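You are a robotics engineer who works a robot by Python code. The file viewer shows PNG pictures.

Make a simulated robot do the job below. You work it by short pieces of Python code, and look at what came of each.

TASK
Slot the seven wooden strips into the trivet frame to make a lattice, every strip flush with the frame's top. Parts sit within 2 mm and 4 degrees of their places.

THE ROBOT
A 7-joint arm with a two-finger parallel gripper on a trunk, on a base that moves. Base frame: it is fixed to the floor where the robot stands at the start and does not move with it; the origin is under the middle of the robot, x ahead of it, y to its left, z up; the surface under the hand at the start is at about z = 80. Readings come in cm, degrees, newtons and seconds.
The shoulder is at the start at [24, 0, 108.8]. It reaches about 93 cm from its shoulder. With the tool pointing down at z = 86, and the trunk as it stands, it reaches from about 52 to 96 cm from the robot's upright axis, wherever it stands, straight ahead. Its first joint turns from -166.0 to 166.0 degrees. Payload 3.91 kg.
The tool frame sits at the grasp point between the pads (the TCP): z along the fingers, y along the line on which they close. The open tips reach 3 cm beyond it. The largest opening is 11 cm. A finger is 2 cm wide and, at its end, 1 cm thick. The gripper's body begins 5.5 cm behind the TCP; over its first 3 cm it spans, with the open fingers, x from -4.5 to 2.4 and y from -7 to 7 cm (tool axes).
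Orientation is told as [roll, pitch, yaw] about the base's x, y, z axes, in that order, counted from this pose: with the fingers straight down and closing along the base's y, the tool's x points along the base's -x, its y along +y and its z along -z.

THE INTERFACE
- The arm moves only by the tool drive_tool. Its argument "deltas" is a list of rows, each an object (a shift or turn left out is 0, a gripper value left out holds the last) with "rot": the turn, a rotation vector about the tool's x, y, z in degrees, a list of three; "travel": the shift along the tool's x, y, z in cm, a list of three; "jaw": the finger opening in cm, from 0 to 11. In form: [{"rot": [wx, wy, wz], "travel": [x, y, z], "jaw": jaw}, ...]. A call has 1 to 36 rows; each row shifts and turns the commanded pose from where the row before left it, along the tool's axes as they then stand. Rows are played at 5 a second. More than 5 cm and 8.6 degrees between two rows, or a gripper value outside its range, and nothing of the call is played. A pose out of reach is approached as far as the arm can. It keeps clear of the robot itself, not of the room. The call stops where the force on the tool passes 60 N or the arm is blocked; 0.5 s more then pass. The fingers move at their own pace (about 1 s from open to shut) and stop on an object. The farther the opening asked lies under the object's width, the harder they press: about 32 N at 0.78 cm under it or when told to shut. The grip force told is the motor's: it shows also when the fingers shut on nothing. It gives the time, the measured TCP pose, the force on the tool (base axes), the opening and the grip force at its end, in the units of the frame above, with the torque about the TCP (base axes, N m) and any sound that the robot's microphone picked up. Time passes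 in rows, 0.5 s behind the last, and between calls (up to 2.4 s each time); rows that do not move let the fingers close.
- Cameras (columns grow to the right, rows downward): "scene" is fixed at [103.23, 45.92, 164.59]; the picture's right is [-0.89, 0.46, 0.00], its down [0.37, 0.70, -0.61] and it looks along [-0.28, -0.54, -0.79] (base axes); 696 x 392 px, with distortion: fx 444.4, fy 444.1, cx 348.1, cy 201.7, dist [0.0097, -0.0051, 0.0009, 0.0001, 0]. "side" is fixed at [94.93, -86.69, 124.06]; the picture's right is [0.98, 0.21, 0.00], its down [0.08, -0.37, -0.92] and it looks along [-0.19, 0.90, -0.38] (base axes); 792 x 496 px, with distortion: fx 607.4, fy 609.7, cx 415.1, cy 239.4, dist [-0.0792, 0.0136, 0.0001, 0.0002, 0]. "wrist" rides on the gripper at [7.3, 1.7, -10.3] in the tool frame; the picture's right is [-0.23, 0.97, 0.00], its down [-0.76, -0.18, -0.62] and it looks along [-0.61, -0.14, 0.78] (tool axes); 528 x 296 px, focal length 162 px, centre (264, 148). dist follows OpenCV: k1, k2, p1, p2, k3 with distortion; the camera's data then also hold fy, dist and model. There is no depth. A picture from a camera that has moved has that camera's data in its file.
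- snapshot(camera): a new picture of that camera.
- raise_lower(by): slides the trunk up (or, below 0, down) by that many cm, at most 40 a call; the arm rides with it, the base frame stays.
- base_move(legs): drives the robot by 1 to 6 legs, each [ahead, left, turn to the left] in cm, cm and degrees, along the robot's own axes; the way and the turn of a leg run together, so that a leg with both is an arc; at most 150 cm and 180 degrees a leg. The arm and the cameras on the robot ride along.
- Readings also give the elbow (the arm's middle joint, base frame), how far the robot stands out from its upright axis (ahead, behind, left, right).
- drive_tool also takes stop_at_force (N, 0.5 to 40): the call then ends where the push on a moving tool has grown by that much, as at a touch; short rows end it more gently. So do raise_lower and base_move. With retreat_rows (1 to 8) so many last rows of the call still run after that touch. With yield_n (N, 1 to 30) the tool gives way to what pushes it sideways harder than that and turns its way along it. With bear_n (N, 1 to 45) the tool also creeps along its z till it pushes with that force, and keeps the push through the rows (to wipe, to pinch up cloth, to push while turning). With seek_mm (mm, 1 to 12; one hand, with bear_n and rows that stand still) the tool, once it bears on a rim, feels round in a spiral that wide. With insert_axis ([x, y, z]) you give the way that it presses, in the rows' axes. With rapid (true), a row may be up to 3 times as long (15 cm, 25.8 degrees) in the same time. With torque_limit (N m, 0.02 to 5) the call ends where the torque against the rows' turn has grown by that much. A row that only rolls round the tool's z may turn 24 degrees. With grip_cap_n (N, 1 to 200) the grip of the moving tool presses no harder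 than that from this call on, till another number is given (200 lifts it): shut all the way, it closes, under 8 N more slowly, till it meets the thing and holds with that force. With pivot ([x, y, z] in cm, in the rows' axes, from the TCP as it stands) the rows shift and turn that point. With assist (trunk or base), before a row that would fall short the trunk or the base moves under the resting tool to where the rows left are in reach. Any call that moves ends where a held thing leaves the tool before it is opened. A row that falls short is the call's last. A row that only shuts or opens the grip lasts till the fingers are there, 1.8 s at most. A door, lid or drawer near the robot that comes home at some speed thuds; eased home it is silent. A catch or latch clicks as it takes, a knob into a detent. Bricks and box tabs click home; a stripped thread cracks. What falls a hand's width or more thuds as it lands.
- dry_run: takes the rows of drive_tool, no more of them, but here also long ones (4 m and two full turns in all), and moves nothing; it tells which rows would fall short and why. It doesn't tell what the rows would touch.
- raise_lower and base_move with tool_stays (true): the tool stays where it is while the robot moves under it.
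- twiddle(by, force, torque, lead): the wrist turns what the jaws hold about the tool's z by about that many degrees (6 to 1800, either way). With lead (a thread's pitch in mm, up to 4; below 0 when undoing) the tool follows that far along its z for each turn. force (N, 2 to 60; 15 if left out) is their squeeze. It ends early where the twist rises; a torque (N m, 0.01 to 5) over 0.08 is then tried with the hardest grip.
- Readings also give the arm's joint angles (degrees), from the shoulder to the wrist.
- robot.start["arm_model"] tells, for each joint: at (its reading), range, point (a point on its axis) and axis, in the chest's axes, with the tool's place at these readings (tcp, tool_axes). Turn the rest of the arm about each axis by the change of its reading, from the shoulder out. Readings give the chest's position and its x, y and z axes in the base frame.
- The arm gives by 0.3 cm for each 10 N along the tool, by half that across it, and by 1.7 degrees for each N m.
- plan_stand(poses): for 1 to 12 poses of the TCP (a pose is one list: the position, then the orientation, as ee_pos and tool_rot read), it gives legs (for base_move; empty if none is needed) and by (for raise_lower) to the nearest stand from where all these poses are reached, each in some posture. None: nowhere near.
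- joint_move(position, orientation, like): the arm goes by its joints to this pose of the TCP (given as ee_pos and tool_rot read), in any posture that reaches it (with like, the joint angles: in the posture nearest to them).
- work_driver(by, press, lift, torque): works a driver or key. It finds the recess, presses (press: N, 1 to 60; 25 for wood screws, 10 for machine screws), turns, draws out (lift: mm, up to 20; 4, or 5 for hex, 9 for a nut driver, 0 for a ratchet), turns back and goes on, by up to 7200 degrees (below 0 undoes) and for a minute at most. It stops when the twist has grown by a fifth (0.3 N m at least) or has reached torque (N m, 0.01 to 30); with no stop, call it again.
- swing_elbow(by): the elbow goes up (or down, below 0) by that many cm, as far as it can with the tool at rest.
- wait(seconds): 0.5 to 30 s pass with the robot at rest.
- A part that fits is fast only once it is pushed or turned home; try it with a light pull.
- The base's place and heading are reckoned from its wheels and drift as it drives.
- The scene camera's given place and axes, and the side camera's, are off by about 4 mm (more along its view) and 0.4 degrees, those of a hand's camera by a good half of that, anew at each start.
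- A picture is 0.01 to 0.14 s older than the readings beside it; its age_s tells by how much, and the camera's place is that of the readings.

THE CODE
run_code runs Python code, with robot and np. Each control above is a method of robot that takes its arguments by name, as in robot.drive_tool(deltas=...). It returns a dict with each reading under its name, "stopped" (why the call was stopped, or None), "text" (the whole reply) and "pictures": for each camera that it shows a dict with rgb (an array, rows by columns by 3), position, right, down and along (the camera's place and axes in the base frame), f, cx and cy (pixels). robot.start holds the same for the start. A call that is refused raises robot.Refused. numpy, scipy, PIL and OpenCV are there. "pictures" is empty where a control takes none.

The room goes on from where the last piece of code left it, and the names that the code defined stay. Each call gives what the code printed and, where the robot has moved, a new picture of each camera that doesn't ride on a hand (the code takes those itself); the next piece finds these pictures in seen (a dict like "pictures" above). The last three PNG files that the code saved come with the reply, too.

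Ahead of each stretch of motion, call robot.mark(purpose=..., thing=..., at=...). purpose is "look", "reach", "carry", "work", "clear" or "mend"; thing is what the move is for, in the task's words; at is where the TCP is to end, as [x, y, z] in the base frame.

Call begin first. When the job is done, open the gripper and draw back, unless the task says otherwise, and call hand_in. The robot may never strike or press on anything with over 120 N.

Request:
begin()

```text
The code runs in /workdir/runs/start0.
t: 0.0
ee_pos: [56.03, 26.57, 106.43]
tool_rot: [-0.1, 0.0, 0.0]
force: [-0.7, -0.8, -0.4]
moment: [0.01, 0.03, -0.01]
width: 11.02
gripper_force: 0.0
joint angles: [-95.4, 94.8, 64.9, 113.4, 74.8, 110.7, 158.1]
elbow: [23.37, 35.88, 113.25]
trunk travel left (down, up): [-60.3, 7.9]
robot x, y, heading: [-0.07, -0.13, -0.0]
stands out: [60.8, 34.0, 42.4, 34.0]
chest position: [13.89, -0.0, 108.79]
chest axes: [[1.0, 0.0, 0.0], [0.0, 1.0, 0.0], [0.0, 0.0, 1.0]]
at 0 s; pictures: scene, side
```

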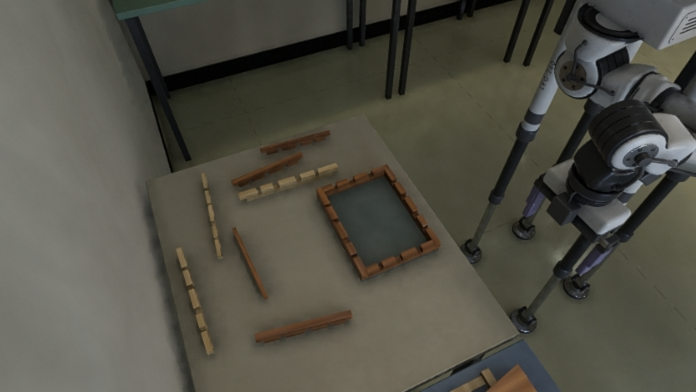

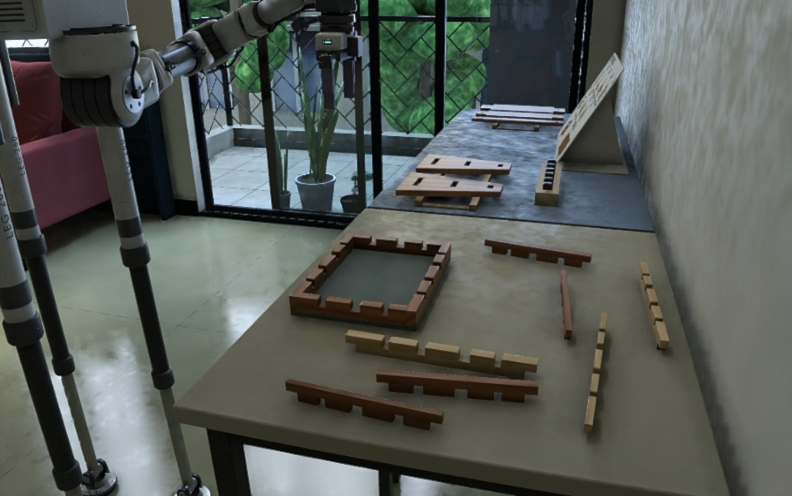

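```python
import cv2, json
from PIL import Image
s=robot.start
print(s.keys())
for k,v in s.items():
    if k not in('pictures','text'): print(k,v)
for c,p in s['pictures'].items():
    print(c,{k:v for k,v in p.items() if k!='rgb'})
w=robot.snapshot(camera='wrist')
print(w.keys()); print(w['text'])
def save(img,name,crop=None,sc=1,interp=cv2.INTER_CUBIC):
    if crop: img=img[crop[1]:crop[3],crop[0]:crop[2]]
    if sc!=1: img=cv2.resize(img,None,fx=sc,fy=sc,interpolation=interp)
    Image.fromarray(np.clip(img,0,255).astype(np.uint8)).save(name)
save(s['pictures']['scene']['rgb'],'a.png',(150,110,470,380),4)
save(s['pictures']['side']['rgb'],'b.png',(270,220,690,450),4)
save(w['pictures']['wrist']['rgb'],'c.png',None,2)
```

```text
dict_keys(['stopped', 'text', 't', 'ee_pos', 'tool_rot', 'force', 'moment', 'width', 'gripper_force', 'joint angles', 'elbow', 'trunk travel left (down, up)', 'robot x, y, heading', 'stands out', 'chest position', 'chest axes', 'pictures', 'arm_model'])
stopped None
t 0.0
ee_pos [56.03, 26.57, 106.43]
tool_rot [-0.1, 0.0, 0.0]
force [-0.7, -0.8, -0.4]
moment [0.01, 0.03, -0.01]
width 11.02
gripper_force 0.0
joint angles [-95.4, 94.8, 64.9, 113.4, 74.8, 110.7, 158.1]
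elbow [23.37, 35.88, 113.25]
trunk travel left (down, up) [-60.3, 7.9]
robot x, y, heading [-0.07, -0.13, -0.0]
stands out [60.8, 34.0, 42.4, 34.0]
chest position [13.89, -0.0, 108.79]
chest axes [[1.0, 0.0, 0.0], [0.0, 1.0, 0.0], [0.0, 0.0, 1.0]]
arm_model {'at': [-95.37, 94.84, 64.92, 113.37, 74.82, 110.74, 158.13], 'range': [[-164.0, 164.0], [-66.0, 124.0], [-147.0, 147.0], [2.0, 147.0], [-164.0, 164.0], [-115.0, 115.0], [-172.0, 172.0]], 'point': [[10.0, 0.0, 10.0], [10.0, 0.0, 0.0], [8.99, 10.71, 0.91], [9.84, 35.89, 4.53], [20.8, 35.16, 9.47], [42.04, 26.63, 18.14], [42.04, 26.63, 11.14]], 'axis': [[0.0, 0.0, -1.0], [0.9956, 0.0935, 0.0], [-0.0932, 0.9921, 0.0843], [0.4149, 0.1157, -0.9025], [0.8678, -0.3485, 0.3543], [0.3726, 0.928, 0.0], [0.0001, 0.0, -1.0]], 'slides': [False, False, False, False, False, False, False], 'tcp': [42.05, 26.63, -2.36], 'tool_axes': [[-1.0, 0.0001, -0.0001], [0.0001, 1.0, 0.0], [0.0001, 0.0, -1.0]]}
scene {'position': array([103.23,  45.92, 164.59]), 'right': array([-0.8878,  0.4603,  0.    ]), 'down': array([ 0.3651,  0.7041, -0.6091]), 'along': array([-0.2804, -0.5407, -0.7931]), 'f': 444.4, 'cx': 348.1, 'cy': 201.7, 'fy': 444.1, 'dist': array([ 0.0097, -0.0051,  0.0009,  0.0001,  0.    ]), 'model': 'radial', 'age_s': 0.032}
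wrist {'position': array([ 48.68,  28.37, 116.8 ]), 'right': array([2.261e-01, 9.741e-01, 4.000e-04]), 'down': array([ 0.7618, -0.177 ,  0.6231]), 'along': array([ 0.6071, -0.1404, -0.7822]), 'f': 161.7, 'cx': 264.0, 'cy': 148.0, 'age_s': 0.041}
side {'position': array([ 94.93, -86.69, 124.06]), 'right': array([0.9784, 0.2066, 0.    ]), 'down': array([ 0.0787, -0.3727, -0.9246]), 'along': array([-0.191 ,  0.9047, -0.3809]), 'f': 607.4, 'cx': 415.1, 'cy': 239.4, 'fy': 609.7, 'dist': array([-0.0792,  0.0136,  0.0001,  0.0002,  0.    ]), 'model': 'radial', 'age_s': 0.04}
dict_keys(['stopped', 'text', 'taken', 'pictures'])
taken
at 0 s; pictures: a.png, b.png, c.png
```

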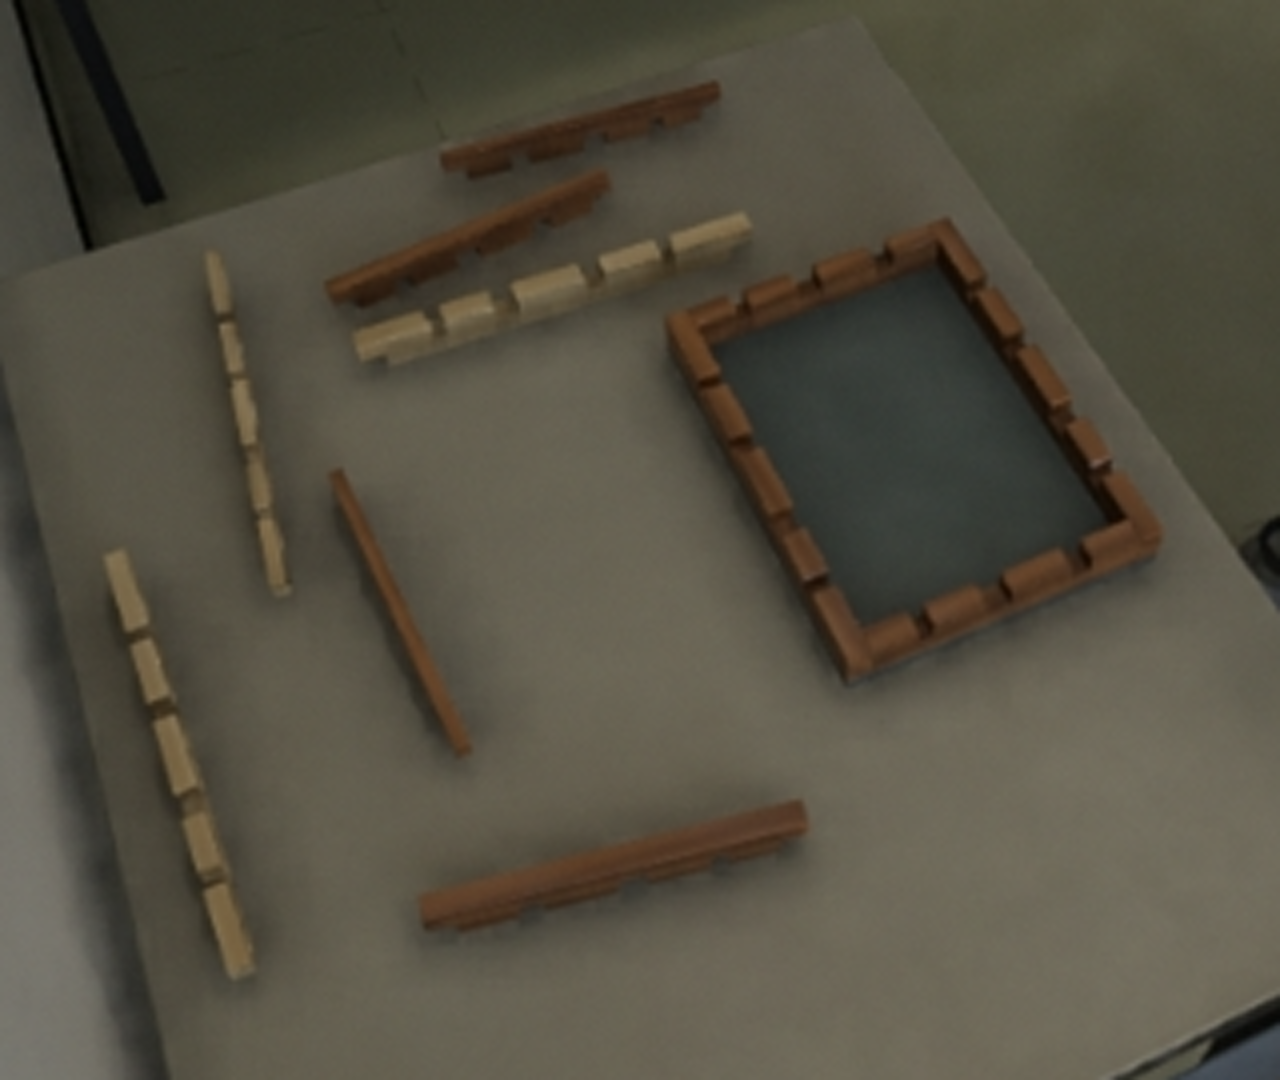

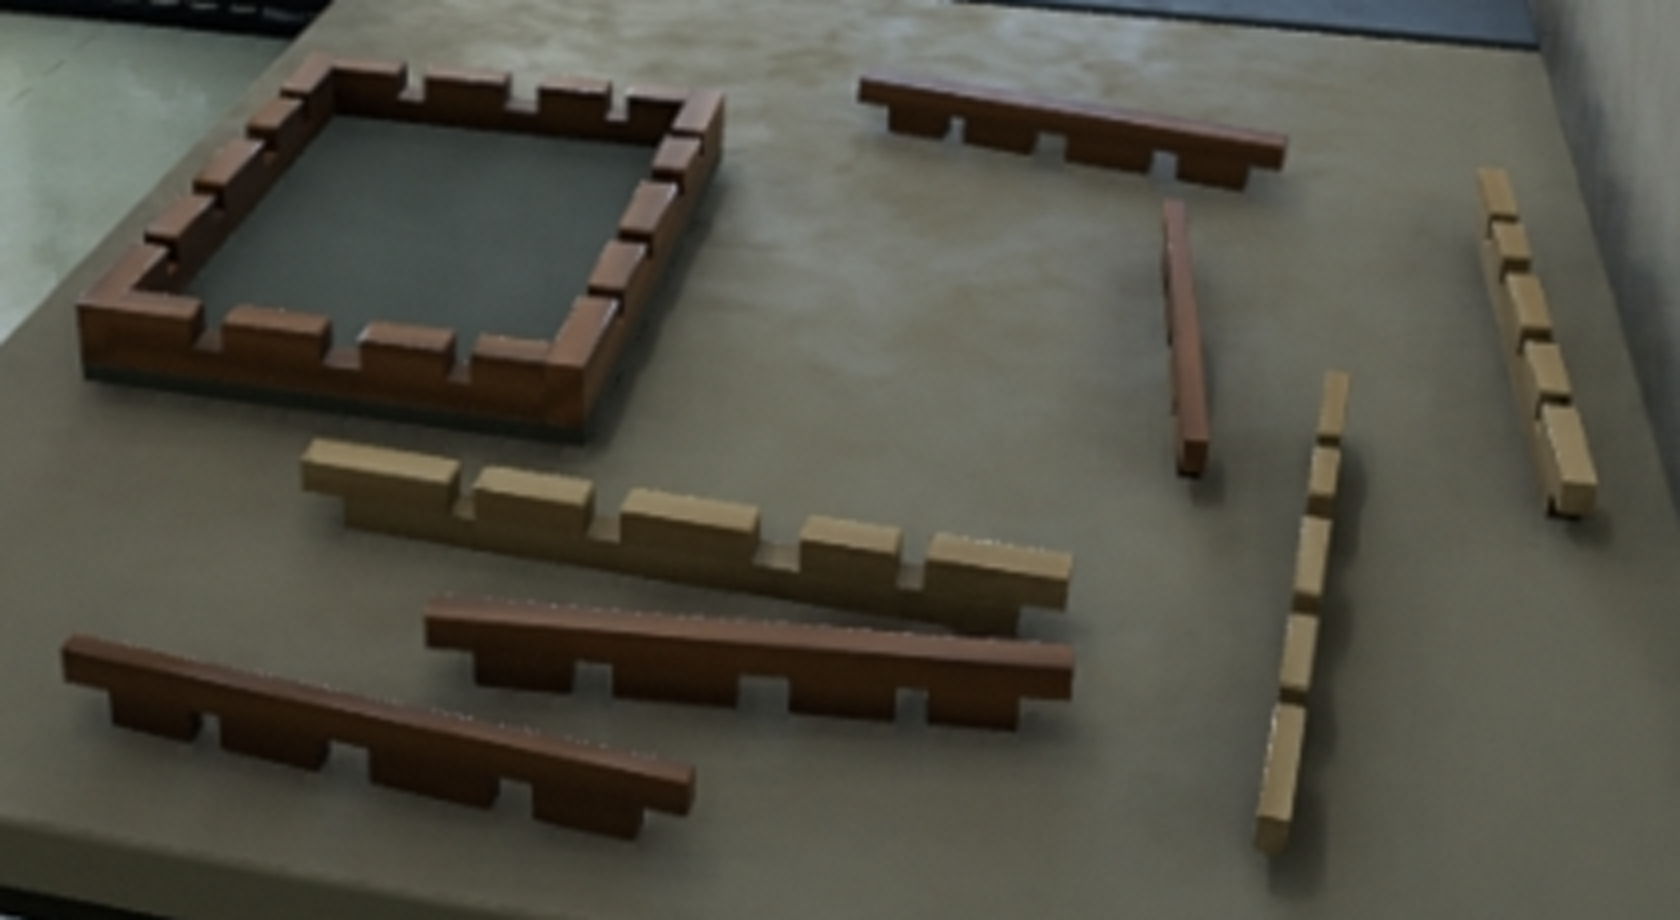

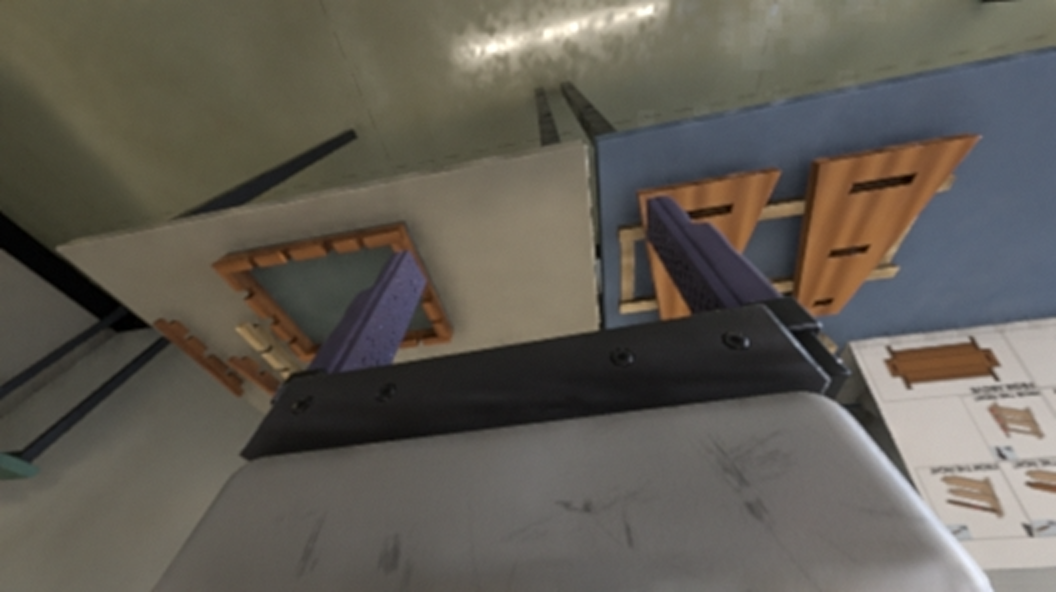

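```python
def avg(cam,n=12):
    acc=None
    for i in range(n):
        p=robot.snapshot(camera=cam)['pictures'][cam]
        a=p['rgb'].astype(np.float32)
        if i==1: print(cam,'diff',np.abs(a-acc).mean())
        acc=a if acc is None else acc+a
    p=dict(p); p['rgb']=acc/n
    return p
P0={c:avg(c) for c in ['scene','side','wrist']}
import pickle; pickle.dump(P0,open('P0.pkl','wb'))
def gam(img,g=0.7,k=1.3): return np.clip(255*k*(np.clip(img,0,255)/255.)**g,0,255)
save(gam(P0['scene']['rgb']),'a.png',(305,150,450,290),9)
save(gam(P0['side']['rgb']),'b.png',(280,225,460,340),9)
save(gam(P0['side']['rgb']),'c.png',(275,320,555,440),6)
import os; print(os.cpu_count())
import time
```

```text
scene diff 0.8004926
side diff 0.8210473
wrist diff 9.312205
2
at 0 s; pictures: a.png, b.png, c.png
```

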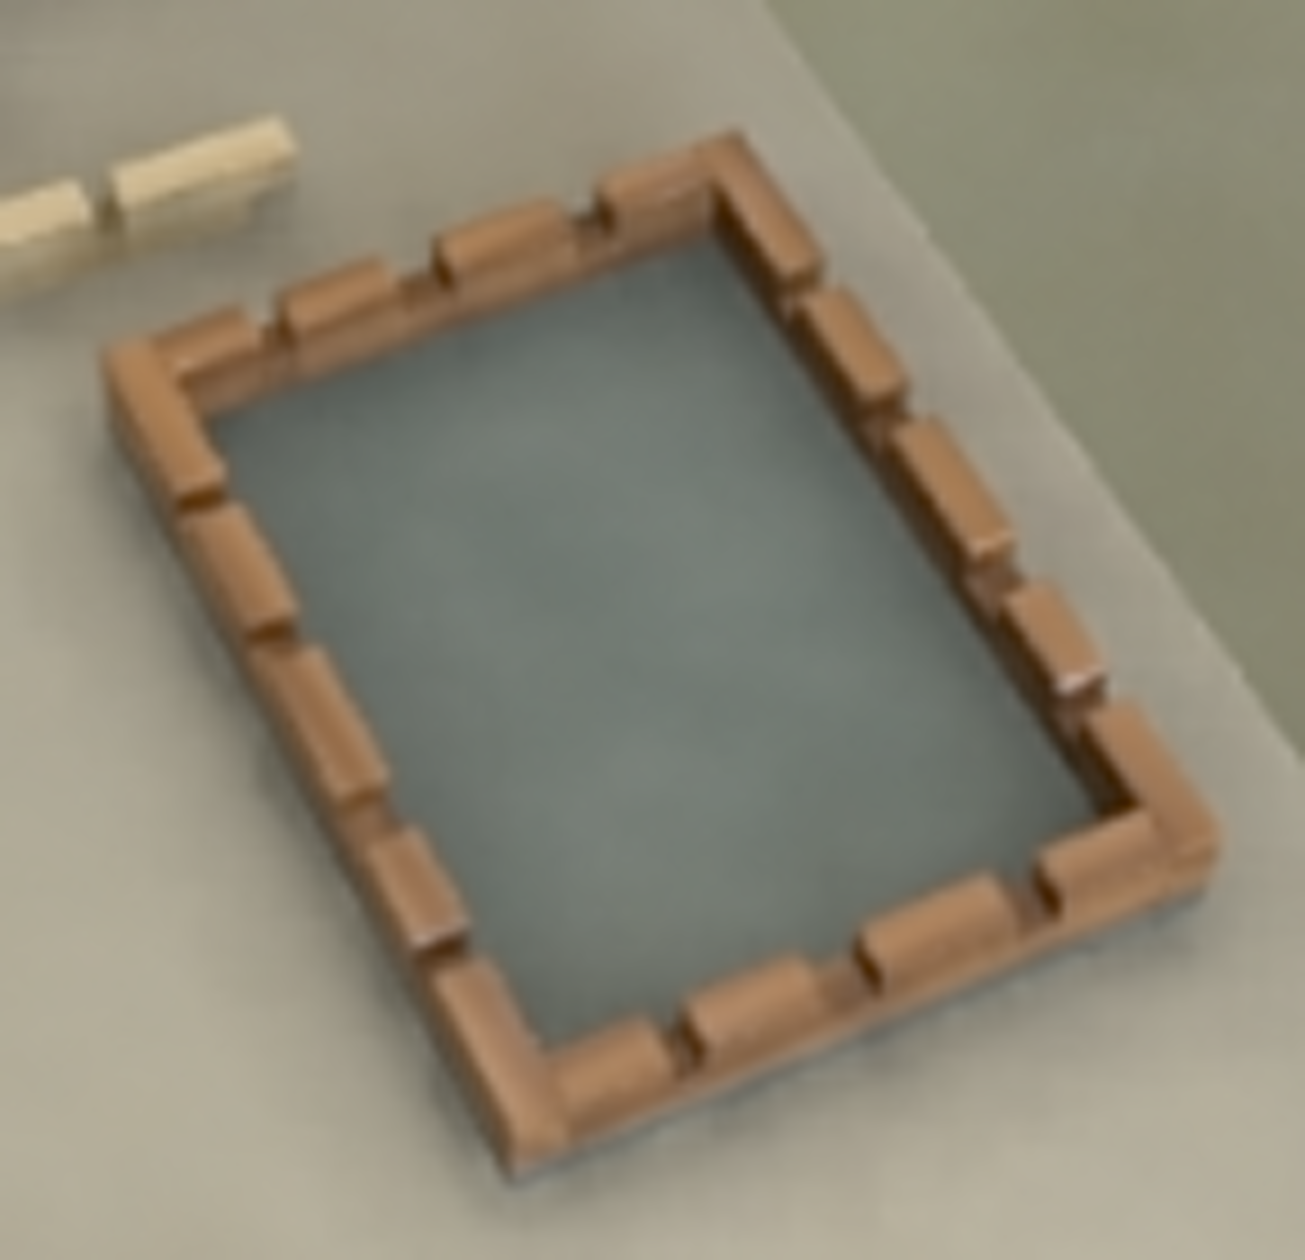

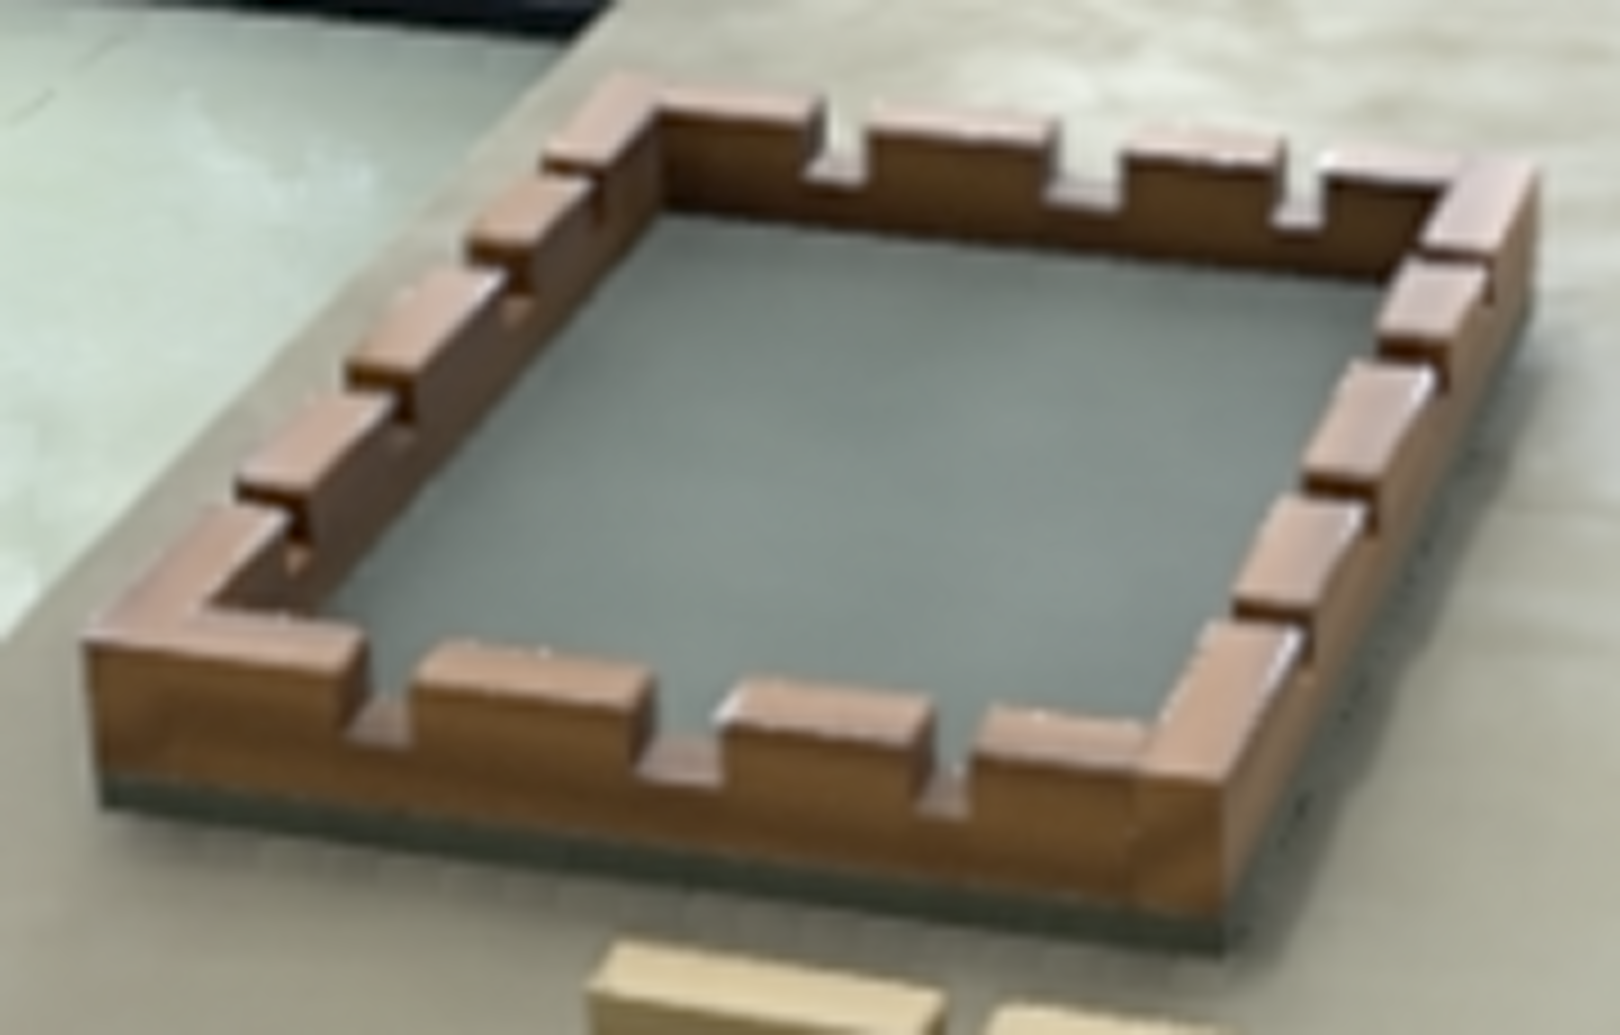

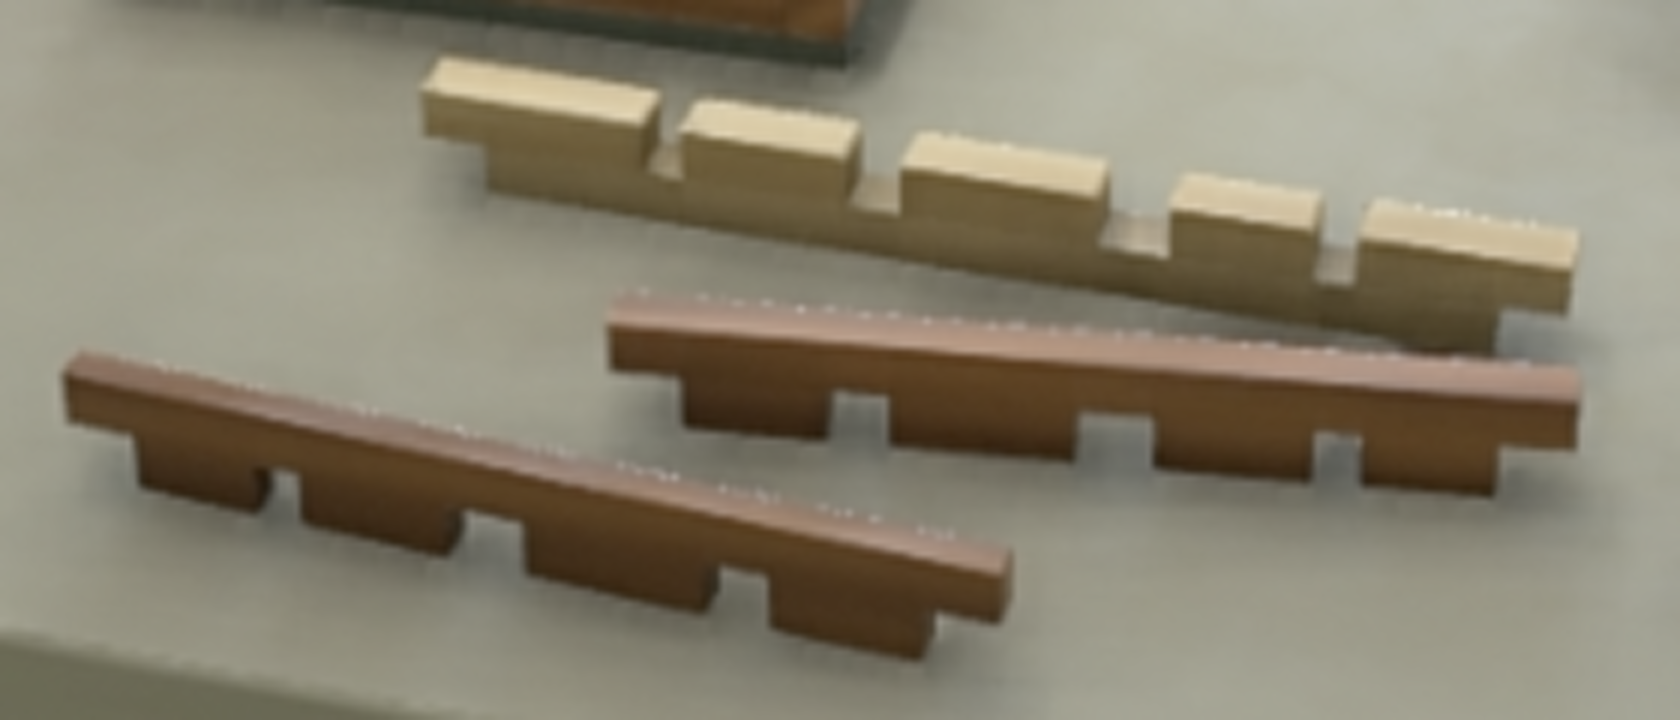

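```python
from scipy.spatial.transform import Rotation as Rot
from scipy.optimize import least_squares
class Cam:
    def __init__(s,p,dr=None,dt=None):
        R=np.array([p['right'],p['down'],p['along']],float)
        u,_,vt=np.linalg.svd(R); s.R=u@vt; s.c=np.array(p['position'],float)
        if dt is not None: s.c=s.c+s.R.T@np.array(dt)
        if dr is not None: s.R=Rot.from_rotvec(np.radians(dr)).as_matrix()@s.R
        s.fx=p['f']; s.fy=p.get('fy',p['f']); s.cx=p['cx']; s.cy=p['cy']; s.d=np.array(p.get('dist',np.zeros(5)),float)
        s.img=p['rgb']
    def proj(s,X):
        X=np.asarray(X,float); q=(X-s.c)@s.R.T
        x=q[...,0]/q[...,2]; y=q[...,1]/q[...,2]; r2=x*x+y*y; k1,k2,p1,p2,k3=s.d
        f=1+k1*r2+k2*r2*r2
        xd=x*f+2*p1*x*y+p2*(r2+2*x*x); yd=y*f+p1*(r2+2*y*y)+2*p2*x*y
        return np.stack([s.fx*xd+s.cx,s.fy*yd+s.cy],-1)
    def ray(s,uv):
        uv=np.asarray(uv,float); xd=(uv[...,0]-s.cx)/s.fx; yd=(uv[...,1]-s.cy)/s.fy; x=xd.copy(); y=yd.copy(); k1,k2,p1,p2,k3=s.d
        if np.any(s.d):
          for i in range(8):
            r2=x*x+y*y; f=1+k1*r2+k2*r2*r2
            x,y=(xd-(2*p1*x*y+p2*(r2+2*x*x)))/f,(yd-(p1*(r2+2*y*y)+2*p2*x*y))/f
        return np.stack([x,y,np.ones_like(x)],-1)@s.R
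    def plane(s,uv,z):
        r=s.ray(uv); return s.c+r*((z-s.c[2])/r[...,2])[...,None]
def tri(cs,uvs):
    A=np.zeros((3,3));b=np.zeros(3)
    for c,uv in zip(cs,uvs):
        r=c.ray(uv); r/=np.linalg.norm(r); M=np.eye(3)-np.outer(r,r); A+=M; b+=M@c.c
    X=np.linalg.solve(A,b); return X,[np.round(c.proj(X)-uv,1) for c,uv in zip(cs,uvs)]
np.set_printoptions(precision=3,suppress=True,linewidth=160)
SC=Cam(P0['scene']);SD=Cam(P0['side'])
def px(o,sc,p): return np.array(o)+np.array(p)/sc
fr={'A':((735,128),(83,643)),'B':((100,352),(1222,780)),'C':((515,1148),(1540,165)),'D':((1222,828),(618,75))}
FR={}
for k,(a,b) in fr.items():
    FR[k],e=tri([SC,SD],[px((305,150),9,a),px((280,225),9,b)]); print(k,FR[k],e)
for a,b in('AB','BC','CD','DA'): d=FR[b]-FR[a]; print(a,b,np.linalg.norm(d),np.degrees(np.arctan2(d[1],d[0])))
st={'D1':(((718,88),(67,641)),((442,154),(692,773))),
'D2':(((607,176),(428,605)),((328,288),(1074,659))),
'L1':(((746,219),(309,449)),((356,339),(1070,567))),
'D3':(((803,810),(862,82)),((421,908),(1286,139))),
'D4':(((335,472),(1197,440)),((463,748),(1174,200))),
'L2':(((211,253),(1273,820)),((279,587),(1338,372))),
'L3':(((114,553),(1579,485)),((237,968),(1492,170)))}
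ST={}
for k,v in st.items():
    E=[tri([SC,SD],[px((150,110),4,a),px((270,220),4,b)]) for a,b in v]
    d=E[1][0]-E[0][0]; ST[k]=(E[0][0],E[1][0])
    print(k,E[0][0],E[1][0],'mid',(E[0][0]+E[1][0])/2,'len %.2f ang %.1f'%(np.linalg.norm(d),np.degrees(np.arctan2(d[1],d[0]))),E[0][1],E[1][1])
save(gam(P0['scene']['rgb']),'a.png',(165,160,295,365),7)
save(gam(P0['side']['rgb']),'b.png',(470,225,690,445),7)
save(gam(P0['scene']['rgb']),'c.png',(220,120,350,210),10)
```

```text
A [ 61.155 -15.08   83.658] [array([-0.7,  0.7]), array([-1.6, -0.9])]
B [ 79.846 -15.882  83.764] [array([-0.8,  0.6]), array([-1.6, -0.6])]
C [81.002  9.228 83.492] [array([-0.1,  0.1]), array([-0.2, -0.1])]
D [62.237  9.661 83.716] [array([-0.7,  0.6]), array([-1. , -0.5])]
A B 18.708913353614502 -2.4558797076541015
B C 25.137540302700767 87.36382462143767
C D 18.7715612859145 178.67931607665003
D A 24.76415673401408 -92.50484538326904
D1 [ 68.161 -32.765  82.611] [ 86.699 -35.195  82.911] mid [ 77.43  -33.98   82.761] len 18.70 ang -7.5 [array([-0.7,  0.6]), array([-1.8, -0.9])] [array([-1.3,  0.7]), array([-3.5, -1. ])]
D2 [ 77.901 -28.837  82.624] [ 96.587 -27.99   82.798] mid [ 87.244 -28.414  82.711] len 18.71 ang 2.6 [array([-0.7,  0.5]), array([-1.8, -0.7])] [array([-1.1,  0.4]), array([-2.4, -0.4])]
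L1 [ 71.817 -21.342  82.779] [ 96.365 -23.419  82.861] mid [ 84.091 -22.381  82.82 ] len 24.64 ang -4.8 [array([-0.8,  0.7]), array([-1.8, -0.8])] [array([-1.1,  0.4]), array([-2.1, -0.4])]
D3 [86.402 14.396 82.406] [104.677  10.608  82.891] mid [95.539 12.502 82.648] len 18.67 ang -11.7 [array([-0.5,  0.3]), array([-0.6, -0.2])] [array([-0.7,  0.2]), array([-0.8, -0.1])]
D4 [100.385 -15.011  82.79 ] [99.973  3.821 82.748] mid [100.179  -5.595  82.769] len 18.84 ang 91.3 [array([-0.7,  0.2]), array([-1.3, -0.2])] [array([-0.5,  0.2]), array([-0.6, -0.1])]
L2 [101.934 -34.021  82.748] [105.35   -9.353  82.762] mid [103.642 -21.687  82.755] len 24.90 ang 82.1 [array([-0.8,  0.2]), array([-1.9, -0.2])] [array([-0.7,  0.2]), array([-1.1, -0.1])]
L3 [112.523 -15.477  82.765] [113.055   9.332  82.792] mid [112.789  -3.072  82.779] len 24.82 ang 88.8 [array([-0.6,  0.1]), array([-1.,  0.])] [array([-0.2,  0.1]), array([-0.2,  0. ])]
at 0 s; pictures: a.png, b.png, c.png
```

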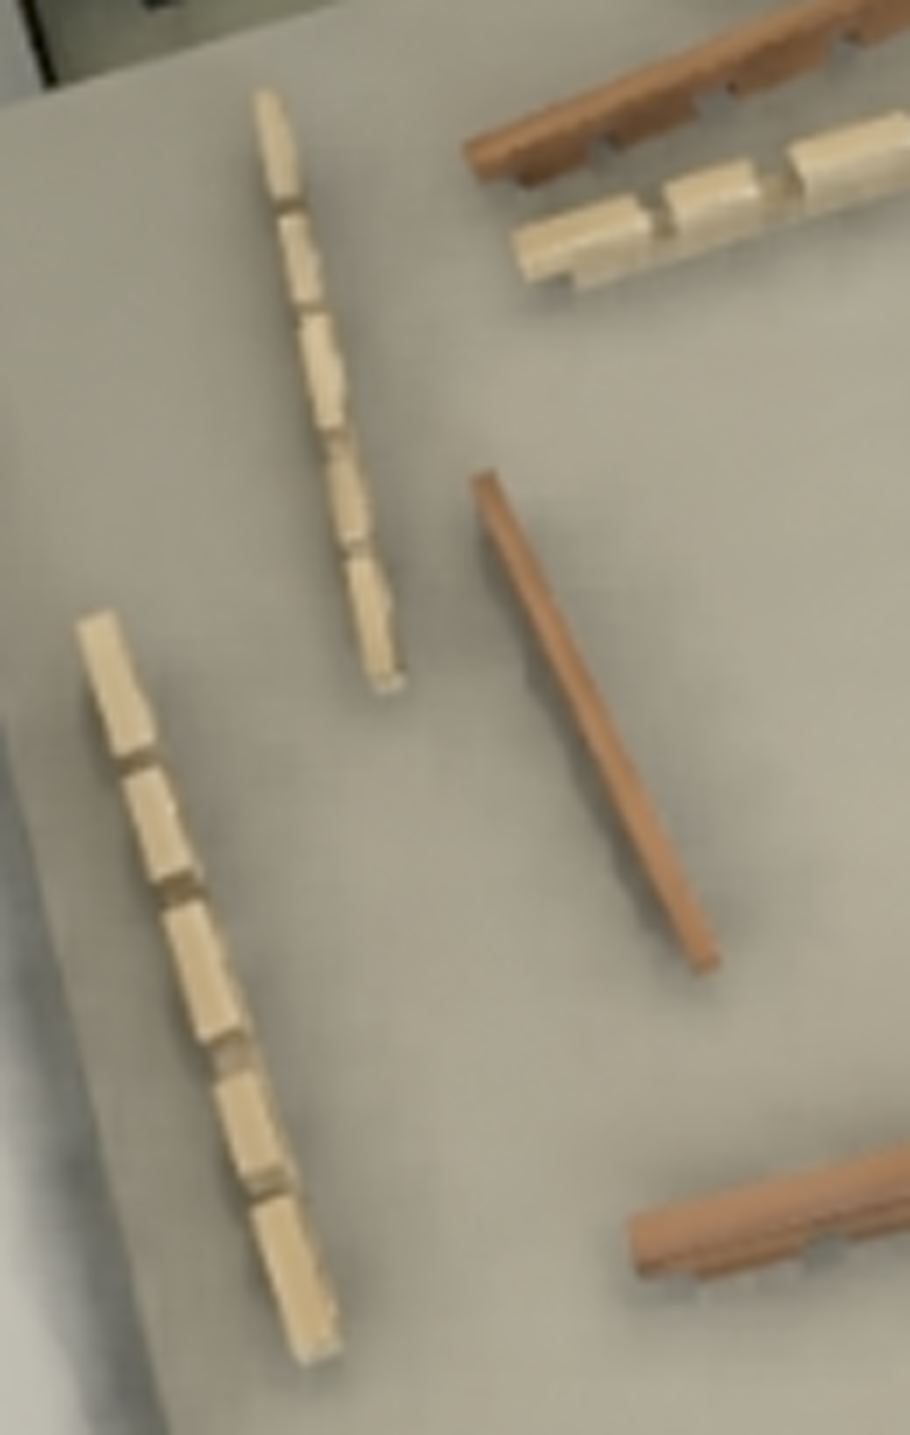

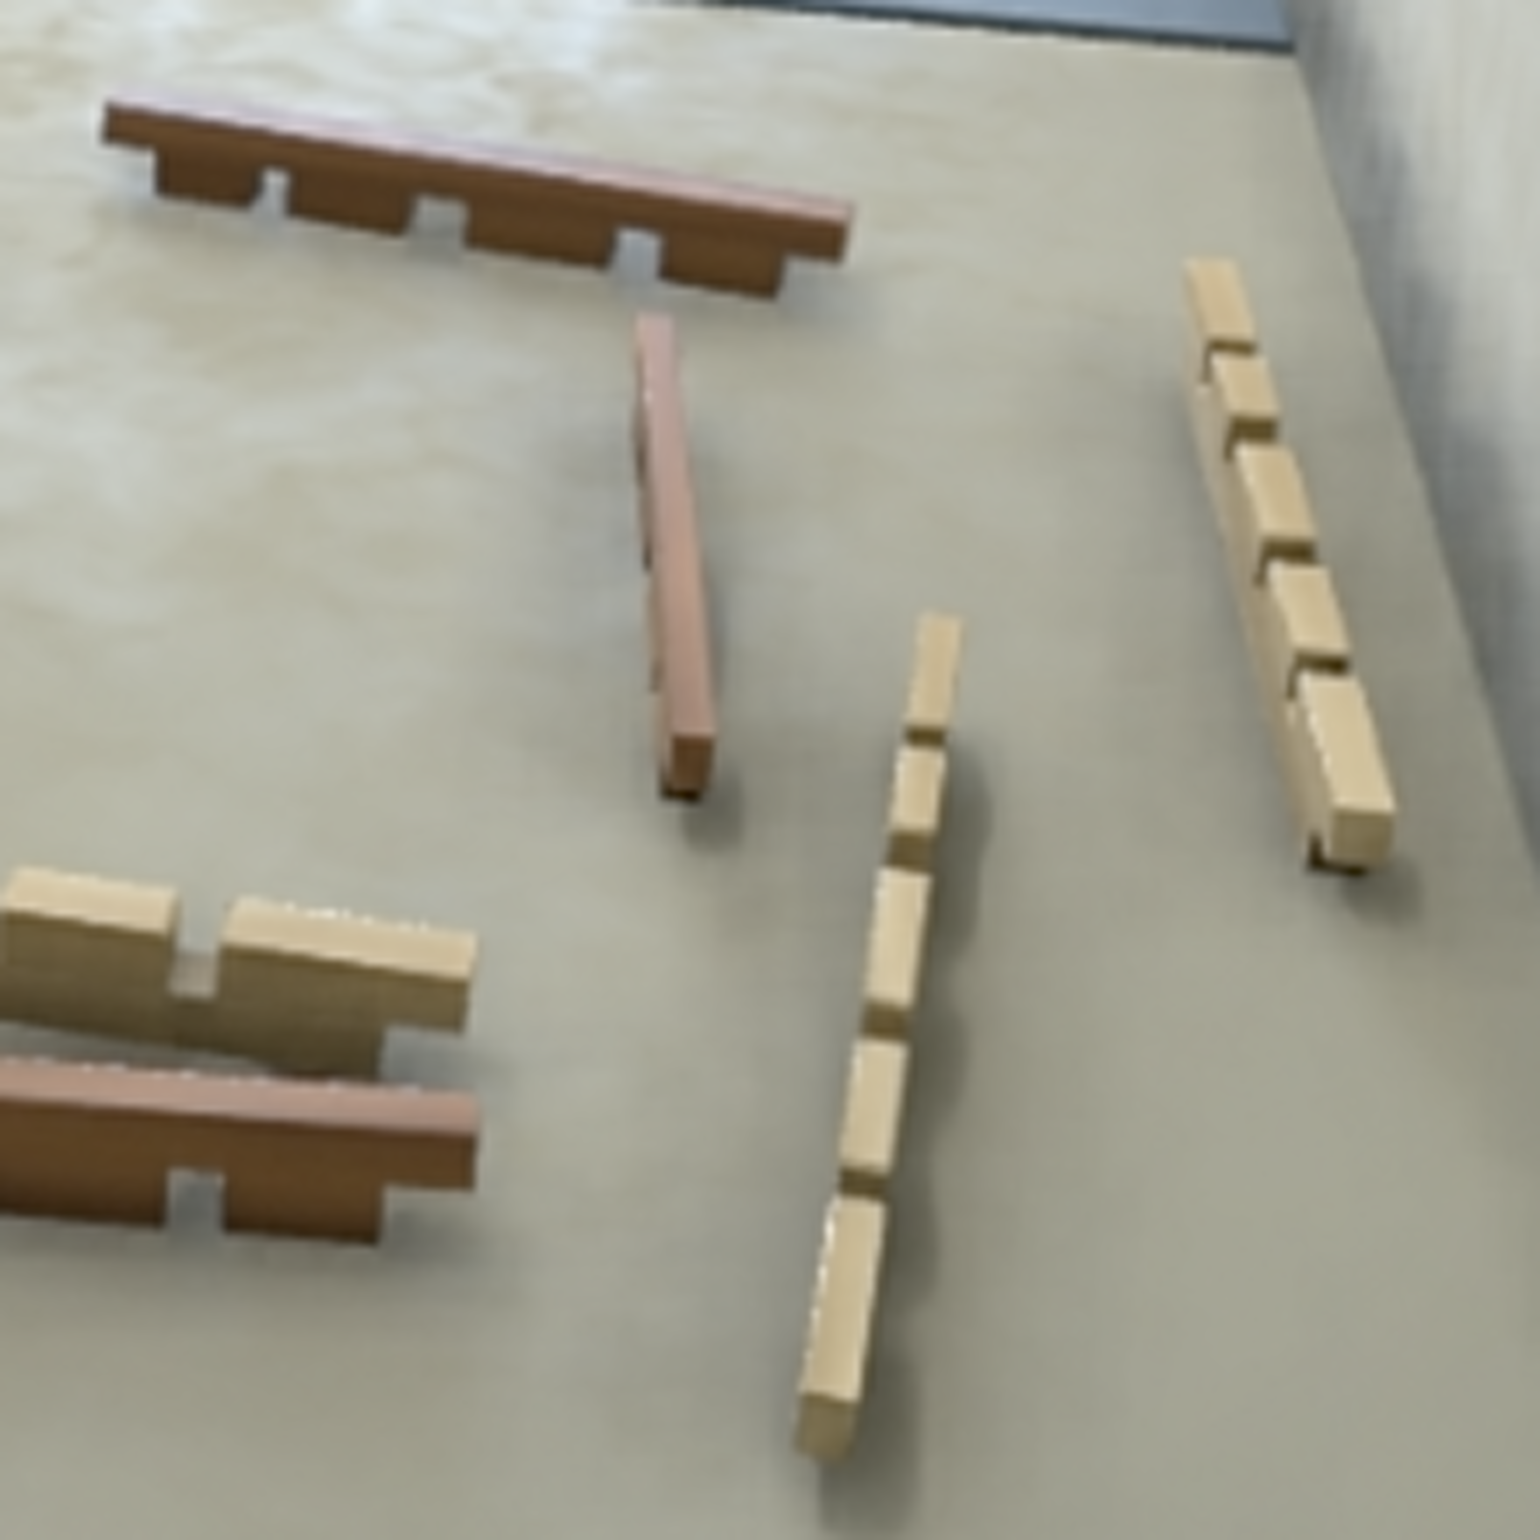

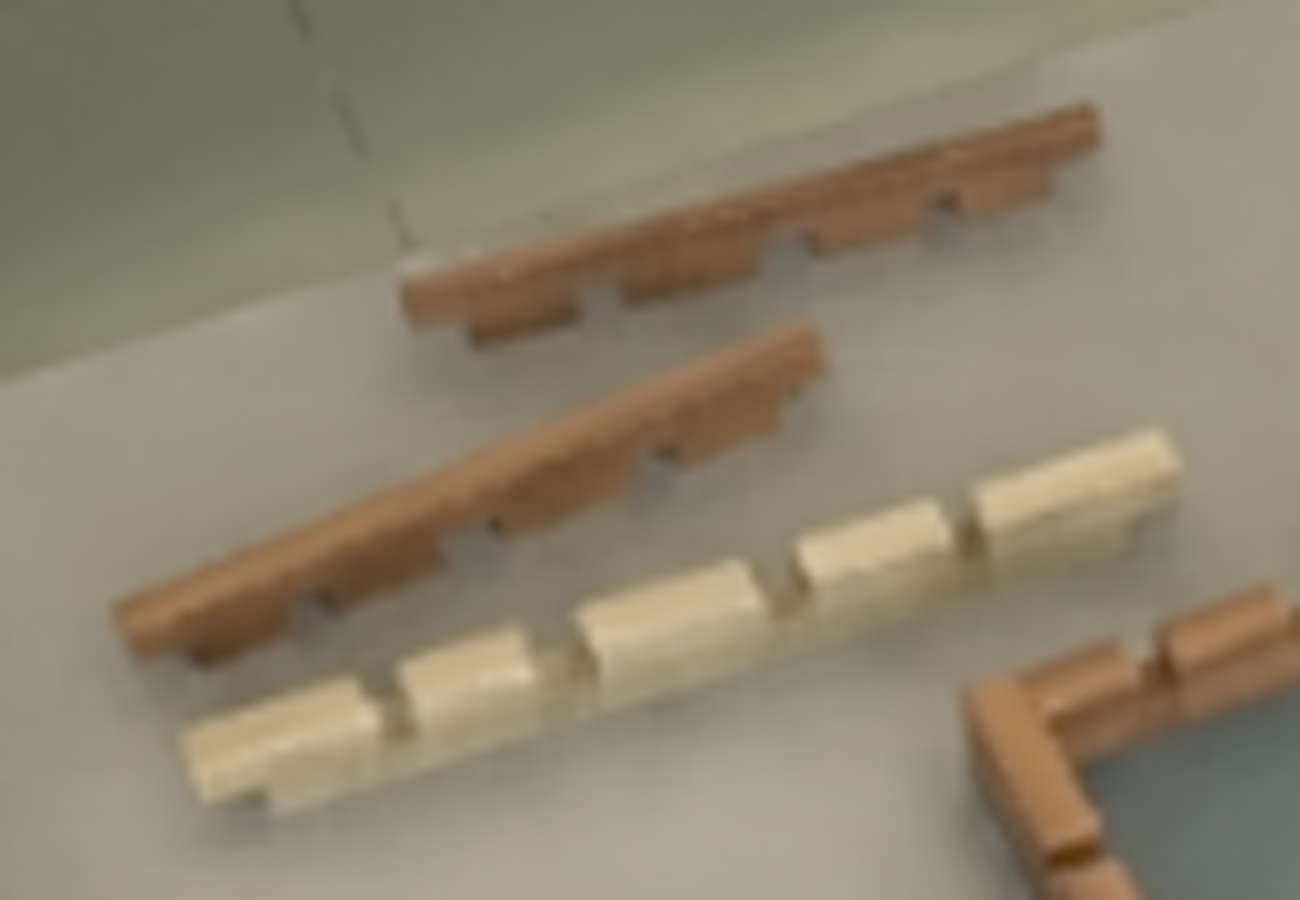

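```python
import importlib.util, scipy
print(scipy.__version__,cv2.__version__,np.__version__,[ (m,importlib.util.find_spec(m) is not None) for m in('numba','matplotlib')])
# table corners
for a,b in [((364,114),(174,404))]:
    print(tri([SC,SD],[np.array(a,float),np.array(b,float)]))
print(SC.plane(np.array([[364,114],[521,334],[146,180],[194,390.]]),80.3))
# slot positions from side view
def alongs(cam,o,sc,pts,z):
    X=cam.plane(np.array([px(o,sc,p) for p in pts]),z); d=X[-1]-X[0]; L=np.linalg.norm(d); return (X-X[0])@d/L
print('frame AB',alongs(SD,(280,225),9,[(83,643),(345,672),(412,682),(637,708),(722,718),(918,742),(970,750),(1137,768),(1222,780)],83.7))
print('L1',alongs(SD,(275,320),6,[(420,90),(646,124),(682,130),(849,157),(902,166),(1101,196),(1170,205),(1317,227),(1358,233),(1575,267)],82.8))
print('D2',alongs(SD,(275,320),6,[(683,428),(830,439),(890,445),(1076,461),(1154,467),(1312,481),(1362,485),(1496,496)],80.4))
print('frame BC',alongs(SD,(280,225),9,[(1222,780),(1302,630),(1313,608),(1365,508),(1379,484),(1435,372),(1447,345),(1484,268),(1492,252),(1540,165)],83.7))
def height(cam,o,sc,top,others,z):
    X=cam.plane(px(o,sc,top),z); out=[]
    for p in others:
        r=cam.ray(px(o,sc,p)); t=((X-cam.c)[:2]@r[:2])/(r[:2]@r[:2]); out.append(z-(cam.c+t*r)[2])
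    return np.array(out)
print('frame h',height(SD,(280,225),9,(1222,780),[(1224,920),(1224,957)],83.7),height(SD,(280,225),9,(722,718),[(724,787)],83.7))
print('D2 h',height(SD,(275,320),6,(1154,367),[(1154,416),(1154,467)],82.8))
```

```text
1.16.1 4.12.0 2.3.5 [('numba', False), ('matplotlib', False)]
(array([ 55.494, -36.952,  80.274]), [array([-0.9,  1. ]), array([-2.8, -1.6])])
[[ 55.092 -37.18   80.3  ]
 [ 58.534  32.674  80.3  ]
 [114.807 -40.68   80.3  ]
 [117.734  13.626  80.3  ]]
frame AB [ 0.     4.412  5.555  9.25  10.629 13.778 14.619 17.228 18.564]
L1 [ 0.     5.127  5.935  9.618 10.773 14.997 16.427 19.455 20.289 24.65 ]
D2 [ 0.     2.911  4.098  7.737  9.249 12.294 13.252 15.807]
frame BC [ 0.     5.01   5.788  9.493 10.43  15.    16.157 19.611 20.359 24.625]
frame h [2.423 3.073] [1.206]
D2 h [1.128 2.318]
at 0 s; pictures: none, as the robot has not moved
```

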